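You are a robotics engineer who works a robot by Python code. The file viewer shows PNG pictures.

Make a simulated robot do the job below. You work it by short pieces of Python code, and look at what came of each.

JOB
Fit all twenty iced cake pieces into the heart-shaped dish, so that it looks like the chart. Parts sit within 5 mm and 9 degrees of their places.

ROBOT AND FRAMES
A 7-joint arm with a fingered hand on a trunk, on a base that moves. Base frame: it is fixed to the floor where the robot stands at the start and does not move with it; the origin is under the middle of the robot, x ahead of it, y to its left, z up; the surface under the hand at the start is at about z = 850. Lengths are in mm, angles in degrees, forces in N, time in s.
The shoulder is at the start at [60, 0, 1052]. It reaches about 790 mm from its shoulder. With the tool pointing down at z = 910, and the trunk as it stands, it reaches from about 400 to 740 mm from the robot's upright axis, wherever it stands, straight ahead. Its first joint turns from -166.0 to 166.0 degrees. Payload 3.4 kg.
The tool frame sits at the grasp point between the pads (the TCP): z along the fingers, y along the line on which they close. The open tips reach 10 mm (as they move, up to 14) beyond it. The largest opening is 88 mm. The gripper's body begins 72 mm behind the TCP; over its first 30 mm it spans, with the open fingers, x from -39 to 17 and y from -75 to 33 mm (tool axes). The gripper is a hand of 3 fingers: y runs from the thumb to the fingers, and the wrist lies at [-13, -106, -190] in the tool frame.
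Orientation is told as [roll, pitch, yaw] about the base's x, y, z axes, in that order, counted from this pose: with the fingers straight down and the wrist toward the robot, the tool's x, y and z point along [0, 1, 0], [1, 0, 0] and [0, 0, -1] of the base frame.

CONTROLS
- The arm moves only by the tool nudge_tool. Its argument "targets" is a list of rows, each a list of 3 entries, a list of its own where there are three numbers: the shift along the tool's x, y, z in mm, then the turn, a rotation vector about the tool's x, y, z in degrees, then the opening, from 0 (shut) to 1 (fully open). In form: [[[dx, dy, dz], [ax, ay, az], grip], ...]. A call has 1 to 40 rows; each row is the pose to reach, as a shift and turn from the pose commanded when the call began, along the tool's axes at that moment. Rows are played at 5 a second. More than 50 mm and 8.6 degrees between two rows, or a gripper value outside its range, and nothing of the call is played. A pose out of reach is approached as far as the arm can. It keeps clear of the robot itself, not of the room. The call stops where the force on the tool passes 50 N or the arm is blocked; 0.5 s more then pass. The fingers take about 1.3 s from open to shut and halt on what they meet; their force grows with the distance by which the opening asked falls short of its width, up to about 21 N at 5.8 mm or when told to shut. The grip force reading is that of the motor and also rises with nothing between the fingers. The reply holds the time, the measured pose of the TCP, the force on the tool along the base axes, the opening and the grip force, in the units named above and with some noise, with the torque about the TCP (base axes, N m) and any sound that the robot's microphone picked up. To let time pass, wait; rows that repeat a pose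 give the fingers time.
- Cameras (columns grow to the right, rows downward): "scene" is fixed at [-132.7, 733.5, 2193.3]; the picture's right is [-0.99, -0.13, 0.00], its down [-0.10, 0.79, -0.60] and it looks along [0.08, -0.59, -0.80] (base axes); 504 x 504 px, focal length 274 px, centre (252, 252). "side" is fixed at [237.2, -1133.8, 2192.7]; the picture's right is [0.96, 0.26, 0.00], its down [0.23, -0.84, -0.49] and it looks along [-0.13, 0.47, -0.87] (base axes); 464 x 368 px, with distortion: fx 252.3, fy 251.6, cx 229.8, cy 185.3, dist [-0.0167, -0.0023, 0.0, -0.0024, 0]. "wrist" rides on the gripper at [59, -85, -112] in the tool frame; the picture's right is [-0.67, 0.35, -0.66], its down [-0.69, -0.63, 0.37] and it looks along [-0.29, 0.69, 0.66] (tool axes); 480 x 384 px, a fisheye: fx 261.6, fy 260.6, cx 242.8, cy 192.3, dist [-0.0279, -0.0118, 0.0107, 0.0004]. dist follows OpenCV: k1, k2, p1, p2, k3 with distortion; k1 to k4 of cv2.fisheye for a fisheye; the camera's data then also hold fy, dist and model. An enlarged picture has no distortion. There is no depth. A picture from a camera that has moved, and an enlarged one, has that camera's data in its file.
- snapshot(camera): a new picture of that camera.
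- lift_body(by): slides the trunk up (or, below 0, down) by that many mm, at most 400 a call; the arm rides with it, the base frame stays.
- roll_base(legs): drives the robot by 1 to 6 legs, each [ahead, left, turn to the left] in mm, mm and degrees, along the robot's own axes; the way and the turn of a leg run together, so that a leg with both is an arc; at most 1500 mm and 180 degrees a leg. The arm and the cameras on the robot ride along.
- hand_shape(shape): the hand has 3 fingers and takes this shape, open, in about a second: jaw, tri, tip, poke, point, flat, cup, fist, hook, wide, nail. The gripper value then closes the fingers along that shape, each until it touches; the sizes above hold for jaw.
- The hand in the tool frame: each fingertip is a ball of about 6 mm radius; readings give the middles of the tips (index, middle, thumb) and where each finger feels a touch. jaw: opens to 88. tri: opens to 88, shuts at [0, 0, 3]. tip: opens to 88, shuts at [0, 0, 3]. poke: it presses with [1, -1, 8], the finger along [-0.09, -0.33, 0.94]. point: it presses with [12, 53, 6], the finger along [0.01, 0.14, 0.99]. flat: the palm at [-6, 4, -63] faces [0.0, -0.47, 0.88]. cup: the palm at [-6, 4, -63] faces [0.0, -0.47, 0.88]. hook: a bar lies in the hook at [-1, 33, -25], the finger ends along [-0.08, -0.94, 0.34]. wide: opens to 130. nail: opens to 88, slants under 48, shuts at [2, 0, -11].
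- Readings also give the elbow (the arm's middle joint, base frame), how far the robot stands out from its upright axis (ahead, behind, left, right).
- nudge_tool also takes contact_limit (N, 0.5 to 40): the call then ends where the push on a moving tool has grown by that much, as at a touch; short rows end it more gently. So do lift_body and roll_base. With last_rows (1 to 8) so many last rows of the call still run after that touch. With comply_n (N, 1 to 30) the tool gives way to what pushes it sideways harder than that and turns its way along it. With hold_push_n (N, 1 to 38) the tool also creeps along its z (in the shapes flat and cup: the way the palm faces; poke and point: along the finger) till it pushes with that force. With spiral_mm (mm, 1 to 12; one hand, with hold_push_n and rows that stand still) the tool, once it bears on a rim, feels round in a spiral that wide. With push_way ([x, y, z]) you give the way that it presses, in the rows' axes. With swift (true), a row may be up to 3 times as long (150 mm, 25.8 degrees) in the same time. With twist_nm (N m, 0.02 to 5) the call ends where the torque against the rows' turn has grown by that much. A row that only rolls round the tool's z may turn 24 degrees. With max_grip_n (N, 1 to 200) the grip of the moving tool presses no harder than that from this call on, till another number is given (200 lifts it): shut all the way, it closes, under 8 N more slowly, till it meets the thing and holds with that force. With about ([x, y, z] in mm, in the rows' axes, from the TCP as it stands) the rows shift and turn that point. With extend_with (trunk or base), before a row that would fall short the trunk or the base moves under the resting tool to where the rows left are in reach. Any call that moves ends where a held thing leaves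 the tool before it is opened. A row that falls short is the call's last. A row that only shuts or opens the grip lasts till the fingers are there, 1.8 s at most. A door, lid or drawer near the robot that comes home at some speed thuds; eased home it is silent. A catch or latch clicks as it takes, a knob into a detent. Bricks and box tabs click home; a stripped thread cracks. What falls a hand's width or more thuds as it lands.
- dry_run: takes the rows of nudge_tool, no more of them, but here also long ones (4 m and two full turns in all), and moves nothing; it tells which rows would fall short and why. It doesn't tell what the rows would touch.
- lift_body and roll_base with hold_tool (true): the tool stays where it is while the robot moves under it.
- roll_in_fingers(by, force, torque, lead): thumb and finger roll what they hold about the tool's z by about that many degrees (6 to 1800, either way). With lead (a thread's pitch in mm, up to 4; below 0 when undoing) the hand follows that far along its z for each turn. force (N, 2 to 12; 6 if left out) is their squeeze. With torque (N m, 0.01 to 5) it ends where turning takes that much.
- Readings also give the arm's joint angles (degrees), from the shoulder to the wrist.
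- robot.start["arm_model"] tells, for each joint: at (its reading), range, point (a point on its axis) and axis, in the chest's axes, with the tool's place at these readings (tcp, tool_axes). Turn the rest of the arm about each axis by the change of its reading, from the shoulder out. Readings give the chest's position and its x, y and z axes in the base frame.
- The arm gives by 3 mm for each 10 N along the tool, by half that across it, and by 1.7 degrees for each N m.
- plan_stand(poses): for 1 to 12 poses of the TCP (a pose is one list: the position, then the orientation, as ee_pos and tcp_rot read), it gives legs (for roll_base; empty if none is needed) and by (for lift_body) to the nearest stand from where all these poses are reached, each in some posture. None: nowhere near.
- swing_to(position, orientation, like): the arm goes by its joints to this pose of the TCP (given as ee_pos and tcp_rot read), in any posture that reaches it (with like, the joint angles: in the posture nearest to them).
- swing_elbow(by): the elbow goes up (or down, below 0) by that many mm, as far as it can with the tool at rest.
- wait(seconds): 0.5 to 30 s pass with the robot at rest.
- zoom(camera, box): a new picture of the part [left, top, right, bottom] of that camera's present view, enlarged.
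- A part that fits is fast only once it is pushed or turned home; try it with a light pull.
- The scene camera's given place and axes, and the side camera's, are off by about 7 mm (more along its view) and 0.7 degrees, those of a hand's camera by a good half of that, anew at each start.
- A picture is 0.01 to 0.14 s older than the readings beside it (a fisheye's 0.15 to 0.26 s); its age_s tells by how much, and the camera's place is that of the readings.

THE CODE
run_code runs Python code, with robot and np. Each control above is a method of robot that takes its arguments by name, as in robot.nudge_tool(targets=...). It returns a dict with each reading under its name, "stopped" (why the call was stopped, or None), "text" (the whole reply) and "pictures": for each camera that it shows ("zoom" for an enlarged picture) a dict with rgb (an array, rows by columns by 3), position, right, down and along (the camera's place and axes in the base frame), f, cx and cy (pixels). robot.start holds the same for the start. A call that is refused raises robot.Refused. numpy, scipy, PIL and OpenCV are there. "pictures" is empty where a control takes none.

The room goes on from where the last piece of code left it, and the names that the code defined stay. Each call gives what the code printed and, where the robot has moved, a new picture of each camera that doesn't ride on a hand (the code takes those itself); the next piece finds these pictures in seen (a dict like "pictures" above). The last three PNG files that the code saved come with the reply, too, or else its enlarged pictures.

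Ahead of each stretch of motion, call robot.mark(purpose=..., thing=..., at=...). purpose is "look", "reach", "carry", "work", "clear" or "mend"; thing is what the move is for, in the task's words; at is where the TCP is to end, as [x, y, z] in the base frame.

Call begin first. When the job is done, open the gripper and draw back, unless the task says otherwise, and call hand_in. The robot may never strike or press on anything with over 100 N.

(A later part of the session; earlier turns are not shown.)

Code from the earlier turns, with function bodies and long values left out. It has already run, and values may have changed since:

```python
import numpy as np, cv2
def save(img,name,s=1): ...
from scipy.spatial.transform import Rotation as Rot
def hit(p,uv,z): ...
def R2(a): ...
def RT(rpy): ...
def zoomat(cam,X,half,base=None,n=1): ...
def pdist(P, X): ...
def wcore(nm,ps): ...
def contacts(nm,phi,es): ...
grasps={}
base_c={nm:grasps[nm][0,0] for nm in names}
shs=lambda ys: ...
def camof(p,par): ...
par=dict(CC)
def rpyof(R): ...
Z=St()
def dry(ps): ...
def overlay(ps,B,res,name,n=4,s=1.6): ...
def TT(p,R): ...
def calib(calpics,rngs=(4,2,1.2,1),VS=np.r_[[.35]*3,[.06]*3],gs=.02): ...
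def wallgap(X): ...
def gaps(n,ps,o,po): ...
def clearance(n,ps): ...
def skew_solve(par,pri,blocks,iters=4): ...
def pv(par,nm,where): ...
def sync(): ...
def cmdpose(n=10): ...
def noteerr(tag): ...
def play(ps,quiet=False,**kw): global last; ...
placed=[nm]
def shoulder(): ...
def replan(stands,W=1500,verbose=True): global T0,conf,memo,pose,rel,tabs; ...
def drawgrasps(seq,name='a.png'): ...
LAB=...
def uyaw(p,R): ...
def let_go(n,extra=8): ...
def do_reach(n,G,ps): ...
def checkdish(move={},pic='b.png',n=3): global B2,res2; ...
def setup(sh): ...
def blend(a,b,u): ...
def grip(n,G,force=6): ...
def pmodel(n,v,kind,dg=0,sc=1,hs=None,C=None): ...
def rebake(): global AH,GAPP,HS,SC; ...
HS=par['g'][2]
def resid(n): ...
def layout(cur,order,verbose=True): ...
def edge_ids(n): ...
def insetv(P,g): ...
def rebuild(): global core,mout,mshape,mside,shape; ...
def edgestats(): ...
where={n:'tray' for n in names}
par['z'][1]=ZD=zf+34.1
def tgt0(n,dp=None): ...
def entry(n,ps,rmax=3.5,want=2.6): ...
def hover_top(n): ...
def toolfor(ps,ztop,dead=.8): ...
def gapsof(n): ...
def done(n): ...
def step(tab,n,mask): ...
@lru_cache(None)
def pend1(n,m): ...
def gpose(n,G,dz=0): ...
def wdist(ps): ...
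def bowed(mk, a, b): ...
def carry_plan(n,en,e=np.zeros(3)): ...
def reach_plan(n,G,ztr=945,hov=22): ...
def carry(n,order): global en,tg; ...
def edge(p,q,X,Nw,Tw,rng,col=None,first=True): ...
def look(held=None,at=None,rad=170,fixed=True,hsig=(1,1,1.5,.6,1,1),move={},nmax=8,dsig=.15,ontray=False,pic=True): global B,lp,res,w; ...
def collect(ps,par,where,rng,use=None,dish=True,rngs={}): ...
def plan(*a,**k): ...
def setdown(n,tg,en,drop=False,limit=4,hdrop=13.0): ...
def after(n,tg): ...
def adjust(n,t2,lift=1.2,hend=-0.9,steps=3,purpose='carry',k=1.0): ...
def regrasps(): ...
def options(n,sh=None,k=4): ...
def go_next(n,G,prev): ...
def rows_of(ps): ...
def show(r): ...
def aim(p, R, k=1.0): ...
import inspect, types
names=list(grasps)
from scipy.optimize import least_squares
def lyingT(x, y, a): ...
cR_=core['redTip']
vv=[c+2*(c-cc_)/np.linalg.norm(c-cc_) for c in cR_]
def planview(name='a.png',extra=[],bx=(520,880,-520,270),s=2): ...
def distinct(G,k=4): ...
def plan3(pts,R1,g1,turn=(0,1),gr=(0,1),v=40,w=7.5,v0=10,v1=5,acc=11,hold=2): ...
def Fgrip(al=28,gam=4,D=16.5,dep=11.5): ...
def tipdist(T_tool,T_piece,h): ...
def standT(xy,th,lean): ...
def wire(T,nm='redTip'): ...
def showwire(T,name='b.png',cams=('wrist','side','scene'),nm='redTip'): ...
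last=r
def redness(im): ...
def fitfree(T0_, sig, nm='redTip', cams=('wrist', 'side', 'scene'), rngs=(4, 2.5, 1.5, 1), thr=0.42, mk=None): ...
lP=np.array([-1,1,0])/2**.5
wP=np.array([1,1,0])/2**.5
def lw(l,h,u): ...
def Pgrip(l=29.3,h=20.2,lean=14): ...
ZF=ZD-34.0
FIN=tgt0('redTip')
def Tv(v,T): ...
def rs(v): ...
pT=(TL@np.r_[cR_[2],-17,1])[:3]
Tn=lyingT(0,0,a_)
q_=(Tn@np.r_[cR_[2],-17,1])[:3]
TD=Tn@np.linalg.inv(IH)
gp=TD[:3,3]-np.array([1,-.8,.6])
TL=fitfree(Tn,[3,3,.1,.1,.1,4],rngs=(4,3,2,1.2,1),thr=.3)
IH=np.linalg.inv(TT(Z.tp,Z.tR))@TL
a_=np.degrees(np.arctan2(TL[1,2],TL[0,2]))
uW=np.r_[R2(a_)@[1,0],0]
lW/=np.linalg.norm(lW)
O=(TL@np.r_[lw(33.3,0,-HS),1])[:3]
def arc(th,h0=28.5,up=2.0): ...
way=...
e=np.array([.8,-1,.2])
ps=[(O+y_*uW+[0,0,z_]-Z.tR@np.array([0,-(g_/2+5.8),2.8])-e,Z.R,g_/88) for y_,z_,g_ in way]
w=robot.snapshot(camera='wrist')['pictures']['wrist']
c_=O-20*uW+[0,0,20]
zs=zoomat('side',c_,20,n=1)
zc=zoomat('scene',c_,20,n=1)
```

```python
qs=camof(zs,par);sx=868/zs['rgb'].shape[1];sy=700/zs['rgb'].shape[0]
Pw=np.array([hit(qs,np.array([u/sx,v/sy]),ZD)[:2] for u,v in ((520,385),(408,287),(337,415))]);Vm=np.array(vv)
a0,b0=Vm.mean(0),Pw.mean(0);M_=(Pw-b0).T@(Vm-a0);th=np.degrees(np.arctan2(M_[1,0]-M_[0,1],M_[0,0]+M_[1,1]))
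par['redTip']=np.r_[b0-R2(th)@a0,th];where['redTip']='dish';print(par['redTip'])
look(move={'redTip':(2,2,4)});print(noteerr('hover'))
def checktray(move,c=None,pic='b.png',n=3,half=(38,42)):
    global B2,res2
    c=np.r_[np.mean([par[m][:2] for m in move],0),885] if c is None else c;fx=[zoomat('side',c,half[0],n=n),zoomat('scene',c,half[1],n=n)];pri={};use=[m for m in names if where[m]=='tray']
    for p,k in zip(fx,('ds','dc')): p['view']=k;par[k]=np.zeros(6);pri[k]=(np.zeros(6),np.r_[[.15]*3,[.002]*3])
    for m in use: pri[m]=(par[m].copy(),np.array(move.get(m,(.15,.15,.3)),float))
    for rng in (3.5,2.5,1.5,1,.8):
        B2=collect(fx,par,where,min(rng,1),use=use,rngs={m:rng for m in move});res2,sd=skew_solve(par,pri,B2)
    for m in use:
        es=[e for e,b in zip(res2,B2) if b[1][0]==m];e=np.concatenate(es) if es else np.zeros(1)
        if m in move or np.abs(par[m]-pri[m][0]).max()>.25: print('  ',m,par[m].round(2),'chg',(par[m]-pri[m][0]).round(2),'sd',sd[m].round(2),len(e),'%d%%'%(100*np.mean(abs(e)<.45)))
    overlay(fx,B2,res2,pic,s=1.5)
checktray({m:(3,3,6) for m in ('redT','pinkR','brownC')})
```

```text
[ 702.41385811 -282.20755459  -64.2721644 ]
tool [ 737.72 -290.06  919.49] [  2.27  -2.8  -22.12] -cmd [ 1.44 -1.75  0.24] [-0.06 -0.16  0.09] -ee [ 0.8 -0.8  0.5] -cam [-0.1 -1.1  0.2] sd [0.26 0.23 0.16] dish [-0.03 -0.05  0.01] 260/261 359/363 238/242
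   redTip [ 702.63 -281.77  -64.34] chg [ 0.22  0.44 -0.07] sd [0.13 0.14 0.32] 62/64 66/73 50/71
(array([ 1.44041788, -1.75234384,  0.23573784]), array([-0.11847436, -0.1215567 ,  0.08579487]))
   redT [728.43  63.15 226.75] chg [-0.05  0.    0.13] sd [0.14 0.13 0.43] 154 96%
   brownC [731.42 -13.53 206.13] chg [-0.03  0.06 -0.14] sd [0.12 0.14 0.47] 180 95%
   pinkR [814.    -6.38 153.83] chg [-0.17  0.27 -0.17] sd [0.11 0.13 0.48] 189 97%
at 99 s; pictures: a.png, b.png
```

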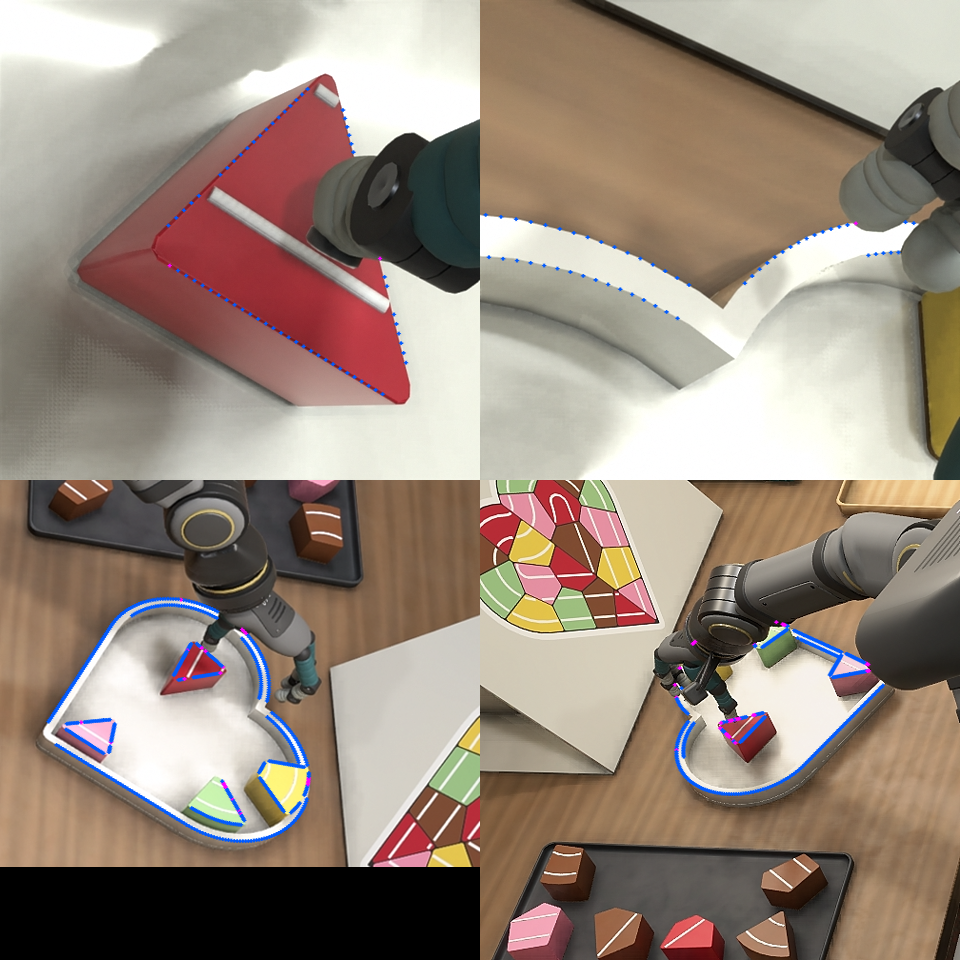

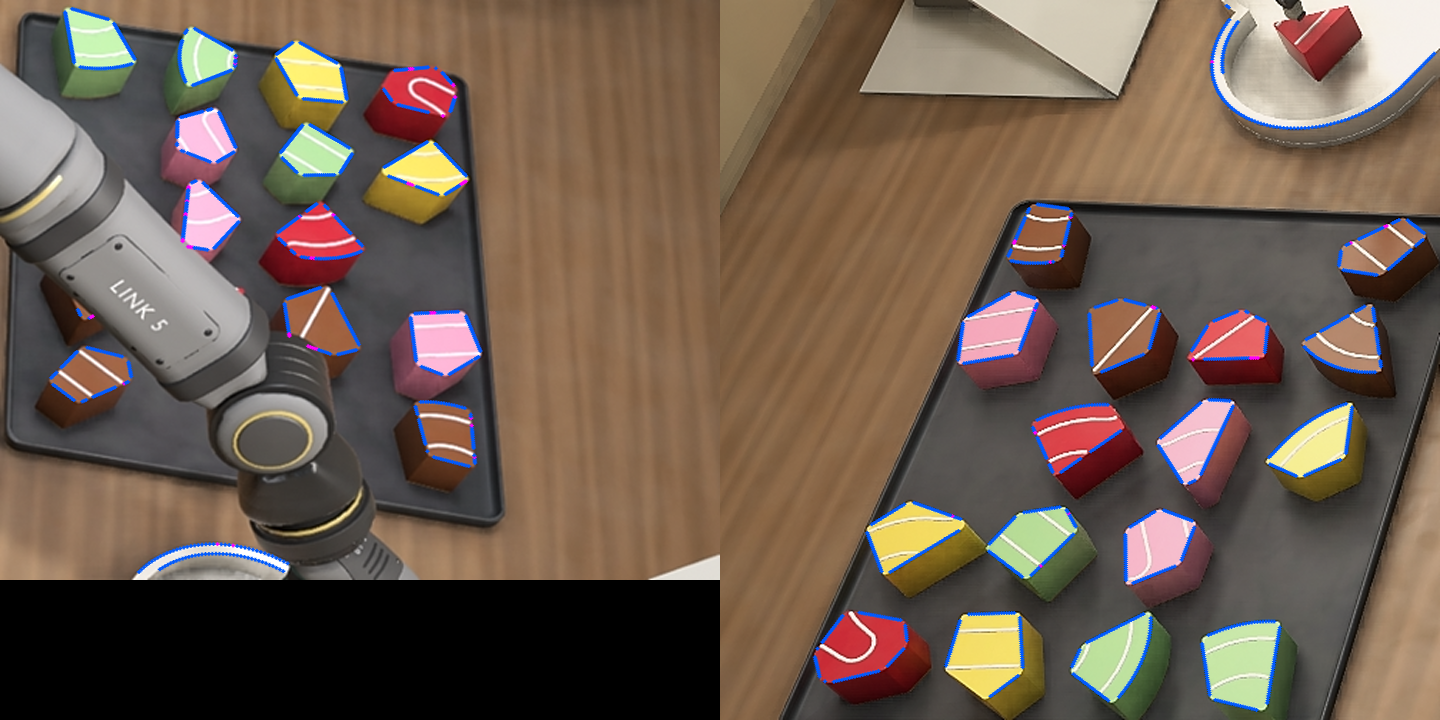

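```python
n='redTip'
def seat(th,gw=.25,gp_=.1):
    f=lambda v:[wallgap(wcore(n,np.r_[v,th])).min()-2-gw,gaps(n,np.r_[v,th],'pinkTip',par['pinkTip']).min()-gp_]
    return np.r_[least_squares(f,FIN[:2]+2*np.array([.7,.7])).x,th]
SEAT=seat(-67.3);print('seat',SEAT.round(2),(SEAT-FIN).round(2),gaps(n,SEAT,'pinkTip',par['pinkTip']).round(1),(wallgap(wcore(n,SEAT))-2).round(1))
def pushpose(ps_,nrm,face,lat,back,h=20,pitch=20,g=62):
    # two fingertips on a face of a piece: nrm = outward normal (piece frame, deg), face = its distance from the middle
    d=np.r_[R2(ps_[2]+nrm)@[1,0],0];x=np.r_[-d[1],d[0],0];R=RT([0,pitch,ps_[2]+nrm])
    M=np.r_[ps_[:2],ZF+h]+d*(face+6+back)+x*lat
    return M-R@np.array([-1.9,g/2+6.1,3]),R,g/88
nS=np.array([-(cR_[0]-cR_[1])[1],(cR_[0]-cR_[1])[0]]);nS/=np.linalg.norm(nS);aS=np.degrees(np.arctan2(nS[1],nS[0]));fS=cR_[0]@nS+2
P0=par[n].copy();Wp=SEAT+np.r_[R2(45.5)@[18,0],0];e=np.array([1.3,-1,.3])
pp=lambda q,back=0:pushpose(q,aS,fS,-3.5,back)
p0,R0,g0=pp(P0,7);print(aS,fS,p0.round(1),rpyof(R0).round(1),(p0+R0@[0,-37,3]).round(1),(p0+R0@[5,37,3]).round(1))
ps=plan3([np.r_[p0[:2]-e[:2],922],p0-e+[0,0,3]],R0,g0,turn=(0,26),w=8.2,v1=6,hold=0)
us=[0,.04,.11,.21,.33,.45,.57,.69,.8,.89,.96,1,1,1]
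ps+=[(lambda t:(t[0]-e,t[1],t[2]))(pp(P0+(Wp-P0)*u,2 if k==0 else 0)) for k,u in enumerate(us)]
for p_,R_,g_ in ps[:14]:
    F=np.array([p_+e+R_@np.array(q) for q in ([5.2,37,3],[-9,37,3],[0,-37,3])])
    print(p_.round(0),(np.hypot(np.maximum(pdist(wcore(n,P0),F[:,:2])-2,0),np.maximum(F[:,2]-ZD,0))-6).round(1),end=' | ')
print(len(ps),dry(ps+[pp(SEAT)]))
```

```text
seat [ 605.75 -357.36  -67.3 ] [-0.42  0.49 -0.52] [ 1.9 34.2  0.1 32.1  1.   0.1] [36.4  0.7  0.3]
117.31767038385522 17.733532313539357 [ 702.  -285.2  892.4] [ 0. 20. 53.] [ 680.5 -313.8  902.2] [ 718.4 -255.3  876.9]
[ 732. -288.  920.] [43.7 45.6 19.5] | [ 730. -288.  920.] [39.8 42.3 21. ] | [ 727. -287.  920.] [36.1 39.  22.6] | [ 724. -287.  920.] [32.5 35.5 24.3] | [ 722. -287.  920.] [29.  31.9 26. ] | [ 720. -286.  920.] [25.8 28.2 27.6] | [ 717. -286.  920.] [23.1 24.6 29.2] | [ 715. -286.  920.] [21.1 21.  30.8] | [ 712. -285.  920.] [18.8 17.8 32.2] | [ 708. -285.  919.] [15.4 15.1 33. ] | [ 701. -284.  905.] [ 6.9  6.9 20.2] | [ 701. -284.  895.] [ 6.9  6.9 10.7] | [ 698. -288.  892.] [ 1.9  1.9 11.4] | [ 693. -292.  892.] [-4.1 -4.1 16. ] | 26 every row is in reach
at 99 s; pictures: scene, side
```

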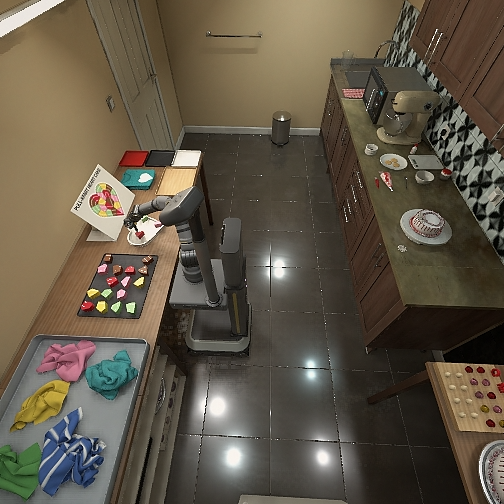

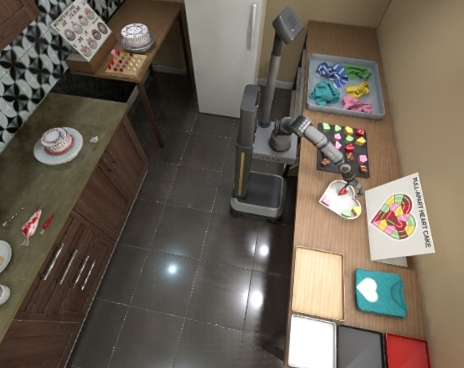

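```python
robot.mark(purpose='mend',thing=LAB[n],at=pp(SEAT)[0].round().tolist())
r=play(ps);par[n]=Wp.copy()
checkdish0=placed.copy();placed.append(n);checkdish({n:(4,4,8)});placed.remove(n)
look(move={n:(1.5,1.5,3),'pinkTip':(.5,.5,1)});print(noteerr('hover'));print('off plan',(par[n]-Wp).round(2),'gaps',gapsof(n))
```

```text
{'time': 104.3, 'ee_pos': [611.6, -353.4, 891.5], 'wrist_force': [1.0, 0.1, -0.2], 'opening': 62.6, 'finger_force': 0.1, 'fingertips': [[5.0, 37.2, 3.2], [-9.0, 37.1, 2.9], [0.5, -37.1, 2.9]], 'joint angles': [94.5, 65.3, 73.7, 81.5, -46.8, 72.1, -68.7], 'elbow': [309.8, -280.5, 1148.3]} ['mean force: [0.19, 0.37, 0.36]', 'trunk travel left (down, up): [-524.0, 66.0]']
dish [-0.02  0.02  0.  ]
   redTip [ 621.94 -347.53  -65.1 ] chg [ 3.57 -3.01  2.2 ] sd [0.21 0.18 0.59] 106 91% clear 2.25 off [15.8 10.3  1.7]
tool [ 612.9  -353.54  892.  ] [-0.19 20.03 50.05] -cmd [ 1.1  -1.25 -0.07] [-0.19  0.03  0.04] -ee [ 1.3 -0.1  0.5] -cam [ 0.1 -0.9  0.6] sd [0.2  0.22 0.11] dish [-0.03 -0.02  0.  ] 394/398 294/301 235/237
   redTip [ 622.19 -347.31  -65.22] chg [ 0.25  0.22 -0.11] sd [0.14 0.14 0.32] 83/91 32/40 57/67
   pinkTip [ 614.35 -381.97  -68.38] chg [ 0.04 -0.05  0.06] sd [0.16 0.14 0.4 ] 38/38 65/72 54/69
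(array([ 1.09813783, -1.25177315, -0.07130864]), array([-0.1342517 , -0.11503161,  0.09893912]))
off plan [ 3.82 -2.79  2.08] gaps {'pinkTip': 2.49}
at 104 s; pictures: scene, side, b.png, a.png
```

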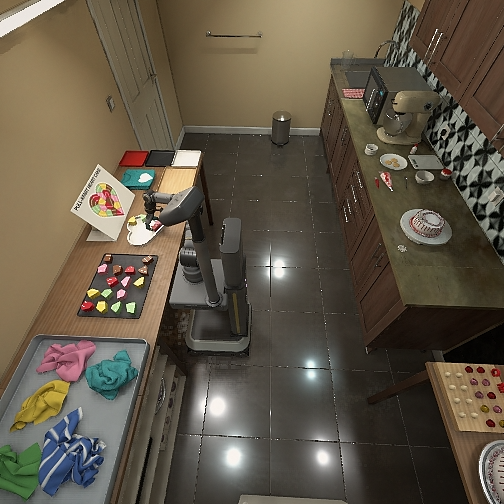

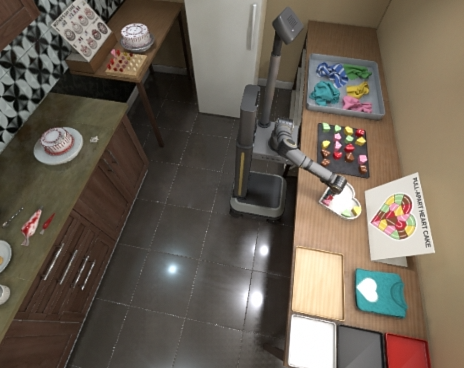

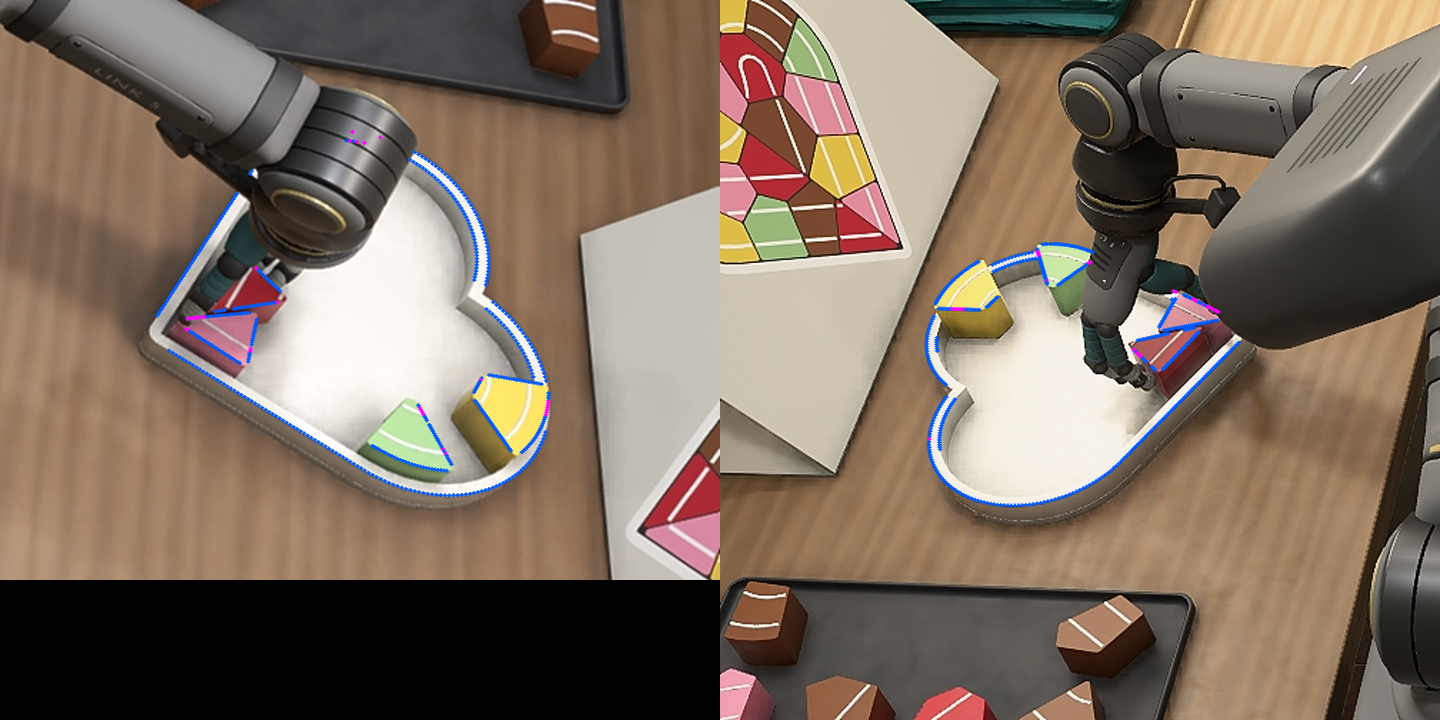

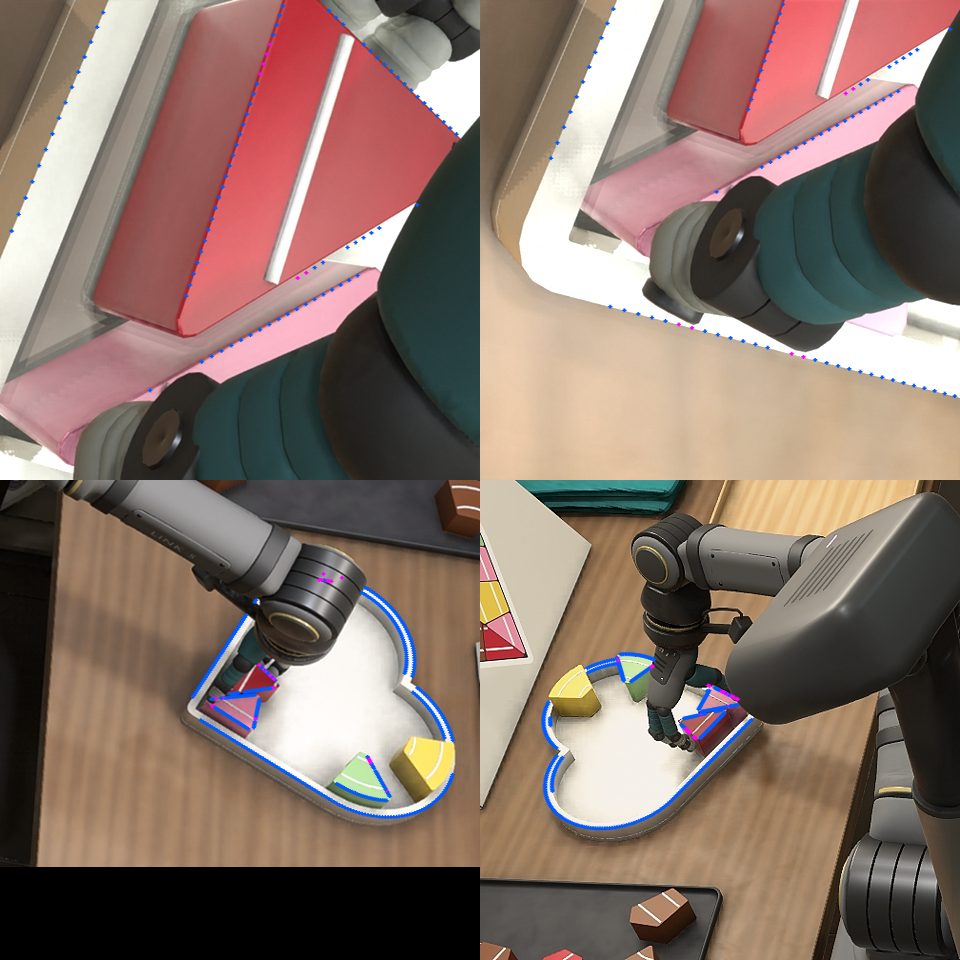

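```python
dv=np.r_[SEAT[:2]-par[n][:2],0]+np.r_[R2(225)@[1.1,0],0]+np.r_[R2(140)@[.7,0],0]
Rn=Rot.from_euler('z',-1.2,degrees=True).as_matrix();c_=np.r_[par[n][:2],Z.p[2]];pe=c_+Rn@(Z.p-c_)+dv
ps=[blend((Z.p,Z.R),(pe,Rn@Z.R),u)+(Z.g,) for u in (.18,.42,.66,.84,.95,1,1,1)]
robot.mark(purpose='mend',thing=LAB[n],at=pe.round().tolist())
r=play(ps,contact_limit=3);par[n]=SEAT.copy();placed.append(n);checkdish({n:(2,2,4),'pinkTip':(1,1,2)})
look(move={n:(1,1,2),'pinkTip':(.7,.7,1.5)});print(noteerr('down'));print('off nominal',(par[n]-tgt0(n)).round(2),(par['pinkTip']-tgt0('pinkTip')).round(2),'gaps',gapsof(n),gapsof('pinkTip'))
```

```text
{'time': 106.4, 'ee_pos': [593.3, -363.3, 891.1], 'wrist_force': [0.7, 0.5, -0.2], 'opening': 62.6, 'finger_force': 0.0, 'fingertips': [[5.0, 37.2, 3.2], [-9.0, 37.1, 2.9], [0.5, -37.1, 2.9]], 'joint angles': [98.2, 64.6, 73.8, 83.6, -46.1, 71.5, -69.4], 'elbow': [291.3, -279.6, 1155.5]} ['mean force: [-0.13, 0.03, 0.35]', 'trunk travel left (down, up): [-524.0, 66.0]']
dish [ 0.01  0.02 -0.01]
   pinkTip [ 614.28 -382.19  -67.93] chg [-0.07 -0.23  0.44] sd [0.16 0.15 0.47] 146 91% clear -0.71 off [-0.5  0.6 -1.1]
   redTip [ 605.3 -359.   -67.4] chg [-0.45 -1.64 -0.1 ] sd [0.22 0.18 0.63] 105 84% clear -0.71 off [-0.8 -1.2 -0.6]
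tool [ 594.59 -363.62  891.  ] [-0.21 19.82 48.68] -cmd [ 0.64 -1.18 -1.08] [-0.21 -0.18 -0.14] -ee [ 1.3 -0.3 -0.1] -cam [-0.9 -2.1 -0.5] sd [0.2  0.26 0.14] dish [ 0.06 -0.05 -0.  ] 342/342 257/273 229/231
   redTip [ 605.45 -358.73  -67.14] chg [0.15 0.27 0.26] sd [0.15 0.15 0.37] 86/100 34/40 43/67
   pinkTip [ 614.3  -382.25  -67.78] chg [ 0.02 -0.06  0.15] sd [0.16 0.14 0.39] 34/38 72/75 58/72
(array([ 0.64128873, -1.17595751, -1.07990061]), array([ 0.00575046, -0.26287765, -0.07152817]))
off nominal [-0.73 -0.87 -0.33] [-0.56  0.61 -0.97] gaps {'pinkTip': -0.51, 'wall': 0.52} {'redTip': -0.51, 'wall': 1.09}
at 106 s; pictures: scene, side, b.png, a.png
```

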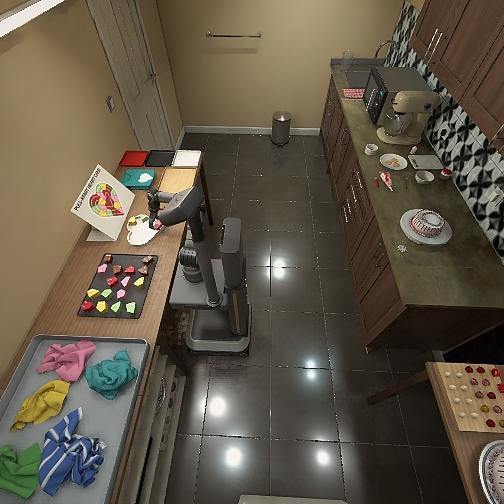

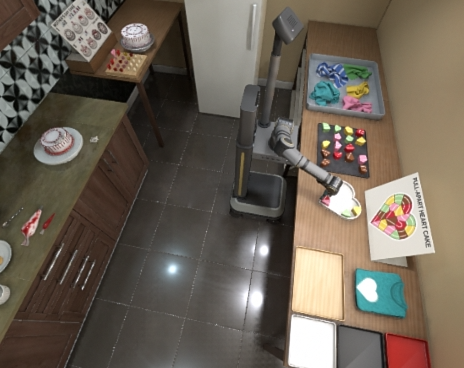

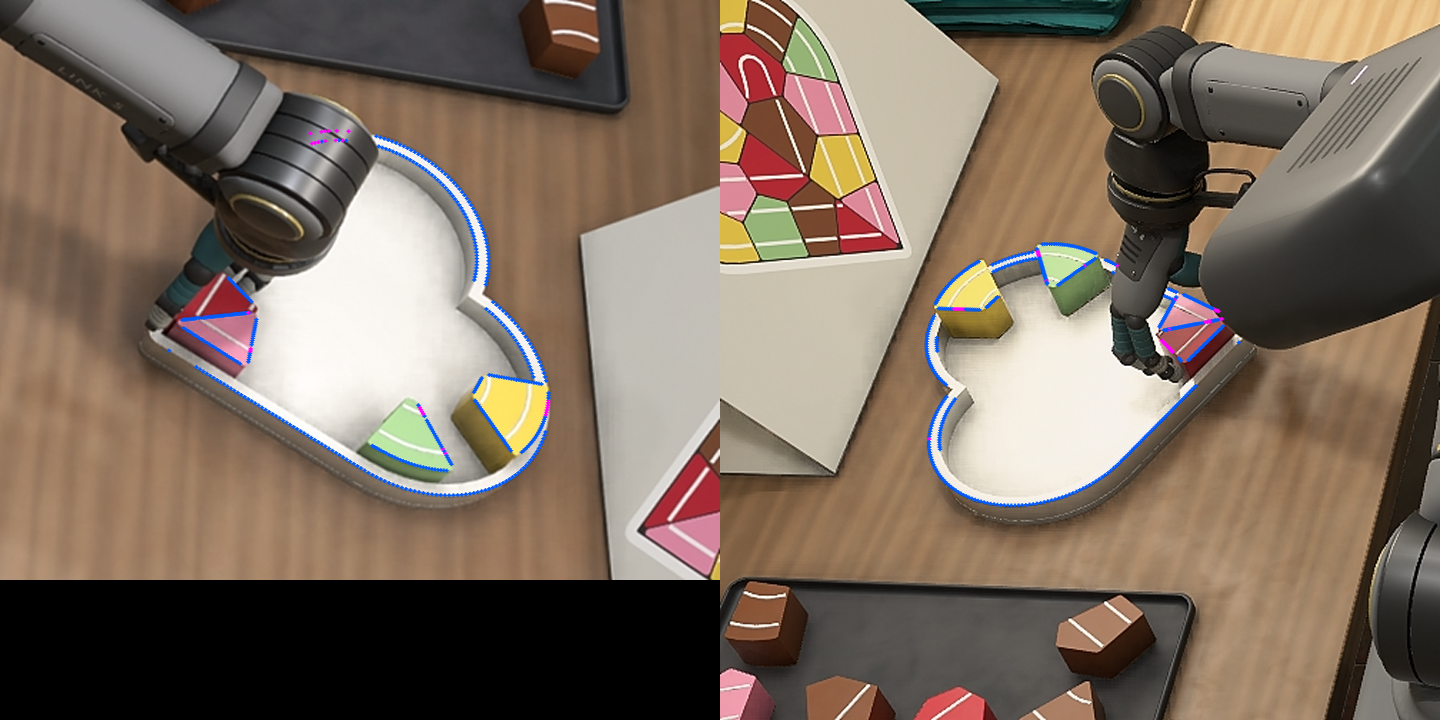

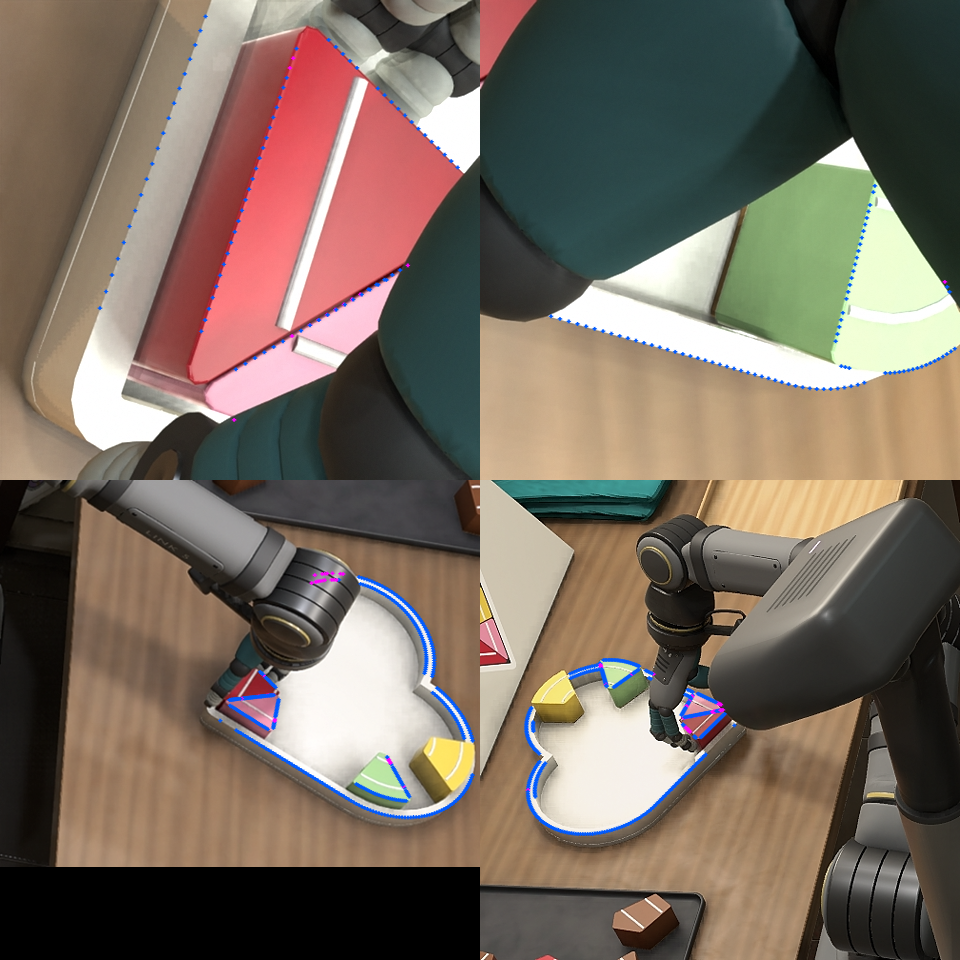

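```python
def regrasps():
  for n in names:
    L=[];es=np.arange(-9,12.1,1.)
    for phi in range(0,360,2):
        c=contacts(n,phi,es);cl=contacts(n,phi,es-2.5);cr=contacts(n,phi,es+2.5);fl=np.maximum(np.abs(contacts(n,phi,es-6)[2,1]),np.abs(contacts(n,phi,es+6)[2,1]))
        ff=np.maximum(np.abs(contacts(n,phi,es-5)[:2,1]),np.abs(contacts(n,phi,es+5)[:2,1])).max(0)
        for j,e in enumerate(es):
            A_=np.array([c[:,1,j],cl[:,1,j],cr[:,1,j]]);ang=np.abs(A_).max(0);a=c[:,1,j]
            mis=c[0,0,j]-c[1,0,j];w_=(c[0,0,j]+c[1,0,j])/2-c[2,0,j]-12;strad=A_[:,0].min()>12 and A_[:,1].max()<-12
            fa=0 if strad else (a[0]+a[1])/2;net=abs(fa+a[2])/2;am=np.abs(a[:2]).max()
            fc=8+.25*am+.9*max(0,am-34) if strad else .75*ang[:2].max()+.15*max(0,ff[j]-25)
            cost=max(ang[2],fc)+0.6*max(0,min(fl[j],55)-28)+0.9*net+1.5*abs(mis)+.9*abs(e-0.5)+0.3*max(0,w_-50)
            if cost<60: L.append((cost,phi,e,((c[0,0,j]+c[1,0,j])/2+c[2,0,j])/2,w_,mis,*a))
    grasps[n]=np.array(sorted(L));base_c[n]=grasps[n][0,0]
regrasps()
todo=[n for n in names if n not in placed]
for n in todo:
    print(n,' | '.join('c%.0f phi%d e%d w%.0f mis%.1f (%.0f %.0f %.0f)'%(g[0],g[1],g[2],g[4],g[5],g[6],g[7],g[8]) for g in distinct(grasps[n],5)))
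import time;t0=time.time()
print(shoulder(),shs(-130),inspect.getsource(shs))
SEQ=replan([shoulder(),shs(-130)],1200);print(time.time()-t0);drawgrasps(SEQ)
```

```text
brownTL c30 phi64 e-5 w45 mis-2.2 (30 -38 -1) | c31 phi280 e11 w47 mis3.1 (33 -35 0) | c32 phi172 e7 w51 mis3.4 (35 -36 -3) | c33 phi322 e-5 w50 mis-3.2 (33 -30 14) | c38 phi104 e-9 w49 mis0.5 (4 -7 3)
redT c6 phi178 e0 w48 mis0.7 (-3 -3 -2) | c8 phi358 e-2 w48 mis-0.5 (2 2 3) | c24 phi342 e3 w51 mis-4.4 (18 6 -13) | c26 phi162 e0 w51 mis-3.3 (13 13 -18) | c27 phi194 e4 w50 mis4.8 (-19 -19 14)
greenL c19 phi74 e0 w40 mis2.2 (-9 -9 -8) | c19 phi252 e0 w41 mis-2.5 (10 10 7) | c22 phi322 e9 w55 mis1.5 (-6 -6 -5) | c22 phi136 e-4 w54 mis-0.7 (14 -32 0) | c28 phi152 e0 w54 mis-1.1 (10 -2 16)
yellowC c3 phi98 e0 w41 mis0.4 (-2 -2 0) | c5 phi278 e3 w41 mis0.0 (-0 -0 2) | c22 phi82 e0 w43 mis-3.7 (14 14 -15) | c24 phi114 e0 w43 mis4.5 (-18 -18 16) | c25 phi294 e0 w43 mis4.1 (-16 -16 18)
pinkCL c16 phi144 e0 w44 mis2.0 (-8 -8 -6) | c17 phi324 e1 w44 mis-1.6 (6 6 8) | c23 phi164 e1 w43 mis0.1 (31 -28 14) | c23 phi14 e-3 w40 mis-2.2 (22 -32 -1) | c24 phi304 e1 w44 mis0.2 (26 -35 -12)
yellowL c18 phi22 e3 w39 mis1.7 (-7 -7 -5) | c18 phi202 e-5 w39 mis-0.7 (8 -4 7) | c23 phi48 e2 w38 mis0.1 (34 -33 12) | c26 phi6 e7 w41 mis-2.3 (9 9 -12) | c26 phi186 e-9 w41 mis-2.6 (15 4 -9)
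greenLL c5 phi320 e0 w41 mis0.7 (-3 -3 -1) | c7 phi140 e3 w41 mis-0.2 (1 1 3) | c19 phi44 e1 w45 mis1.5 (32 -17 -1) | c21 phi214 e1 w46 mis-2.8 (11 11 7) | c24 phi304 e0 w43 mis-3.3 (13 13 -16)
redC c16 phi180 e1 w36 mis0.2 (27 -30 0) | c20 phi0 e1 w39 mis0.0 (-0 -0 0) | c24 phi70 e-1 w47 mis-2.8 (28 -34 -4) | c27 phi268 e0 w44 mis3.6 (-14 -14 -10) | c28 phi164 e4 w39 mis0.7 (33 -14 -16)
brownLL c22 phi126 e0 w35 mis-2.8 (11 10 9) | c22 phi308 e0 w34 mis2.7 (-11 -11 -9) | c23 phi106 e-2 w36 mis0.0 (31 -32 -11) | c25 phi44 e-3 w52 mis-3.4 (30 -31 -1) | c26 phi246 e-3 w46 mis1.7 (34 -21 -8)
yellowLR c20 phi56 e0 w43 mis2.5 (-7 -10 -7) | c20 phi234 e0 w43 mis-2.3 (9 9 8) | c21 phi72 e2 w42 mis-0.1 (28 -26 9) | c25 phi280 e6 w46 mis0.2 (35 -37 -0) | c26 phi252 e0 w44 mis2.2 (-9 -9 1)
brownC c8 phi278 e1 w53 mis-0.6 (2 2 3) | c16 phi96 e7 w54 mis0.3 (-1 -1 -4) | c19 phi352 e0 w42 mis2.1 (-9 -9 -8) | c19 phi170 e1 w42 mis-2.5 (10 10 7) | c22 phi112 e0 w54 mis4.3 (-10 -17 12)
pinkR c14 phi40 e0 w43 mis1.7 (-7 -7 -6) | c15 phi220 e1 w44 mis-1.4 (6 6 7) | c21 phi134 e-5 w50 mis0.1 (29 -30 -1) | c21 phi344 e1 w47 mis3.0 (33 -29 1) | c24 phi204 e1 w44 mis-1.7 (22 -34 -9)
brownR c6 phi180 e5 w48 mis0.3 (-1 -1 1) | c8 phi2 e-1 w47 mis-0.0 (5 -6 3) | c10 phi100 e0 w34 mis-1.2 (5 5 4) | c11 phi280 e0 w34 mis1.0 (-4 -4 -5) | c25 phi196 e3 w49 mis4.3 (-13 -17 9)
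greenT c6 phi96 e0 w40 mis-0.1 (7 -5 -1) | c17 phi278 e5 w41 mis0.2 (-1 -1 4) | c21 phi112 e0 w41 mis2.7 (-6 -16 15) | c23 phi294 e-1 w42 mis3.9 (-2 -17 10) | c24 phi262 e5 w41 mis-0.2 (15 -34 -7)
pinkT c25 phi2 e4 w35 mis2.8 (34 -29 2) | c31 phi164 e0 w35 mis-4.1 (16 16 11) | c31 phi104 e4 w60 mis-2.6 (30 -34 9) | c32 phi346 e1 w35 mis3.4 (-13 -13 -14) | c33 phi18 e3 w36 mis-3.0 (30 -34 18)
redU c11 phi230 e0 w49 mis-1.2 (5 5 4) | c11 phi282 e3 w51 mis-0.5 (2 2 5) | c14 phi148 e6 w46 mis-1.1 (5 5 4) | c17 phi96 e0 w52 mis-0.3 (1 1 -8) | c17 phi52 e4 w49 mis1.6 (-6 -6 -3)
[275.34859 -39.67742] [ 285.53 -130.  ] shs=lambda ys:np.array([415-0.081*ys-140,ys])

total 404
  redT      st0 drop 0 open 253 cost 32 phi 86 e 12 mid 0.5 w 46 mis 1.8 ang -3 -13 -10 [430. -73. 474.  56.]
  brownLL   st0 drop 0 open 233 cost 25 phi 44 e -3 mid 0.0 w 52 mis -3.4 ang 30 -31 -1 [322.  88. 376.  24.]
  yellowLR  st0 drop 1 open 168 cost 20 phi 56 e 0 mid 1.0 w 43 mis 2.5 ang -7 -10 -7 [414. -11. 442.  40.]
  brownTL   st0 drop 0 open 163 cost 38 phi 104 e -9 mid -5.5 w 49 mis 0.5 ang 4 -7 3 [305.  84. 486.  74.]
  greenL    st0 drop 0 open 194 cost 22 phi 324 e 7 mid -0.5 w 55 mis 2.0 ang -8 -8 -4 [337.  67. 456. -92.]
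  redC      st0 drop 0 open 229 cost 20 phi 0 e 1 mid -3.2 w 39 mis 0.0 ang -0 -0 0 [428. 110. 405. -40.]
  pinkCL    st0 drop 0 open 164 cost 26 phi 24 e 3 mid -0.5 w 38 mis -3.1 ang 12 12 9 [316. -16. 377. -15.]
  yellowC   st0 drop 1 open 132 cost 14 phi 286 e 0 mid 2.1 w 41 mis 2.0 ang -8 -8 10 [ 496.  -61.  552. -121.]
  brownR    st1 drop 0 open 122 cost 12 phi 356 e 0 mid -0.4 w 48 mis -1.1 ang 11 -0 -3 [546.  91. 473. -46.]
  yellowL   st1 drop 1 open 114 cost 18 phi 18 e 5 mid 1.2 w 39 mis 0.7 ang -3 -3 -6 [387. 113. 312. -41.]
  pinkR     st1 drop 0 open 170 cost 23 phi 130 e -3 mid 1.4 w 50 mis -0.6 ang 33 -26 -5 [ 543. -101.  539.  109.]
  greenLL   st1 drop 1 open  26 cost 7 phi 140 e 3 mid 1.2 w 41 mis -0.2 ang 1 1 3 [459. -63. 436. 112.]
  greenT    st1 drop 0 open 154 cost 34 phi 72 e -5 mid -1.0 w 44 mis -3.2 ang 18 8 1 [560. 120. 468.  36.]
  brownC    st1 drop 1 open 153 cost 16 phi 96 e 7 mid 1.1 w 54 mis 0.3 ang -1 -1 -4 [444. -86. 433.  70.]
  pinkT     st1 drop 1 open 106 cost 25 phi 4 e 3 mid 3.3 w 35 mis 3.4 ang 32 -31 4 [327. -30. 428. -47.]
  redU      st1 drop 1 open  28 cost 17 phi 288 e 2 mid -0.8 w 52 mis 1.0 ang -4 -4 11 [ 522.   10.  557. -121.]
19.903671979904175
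at 106 s; pictures: a.png
```

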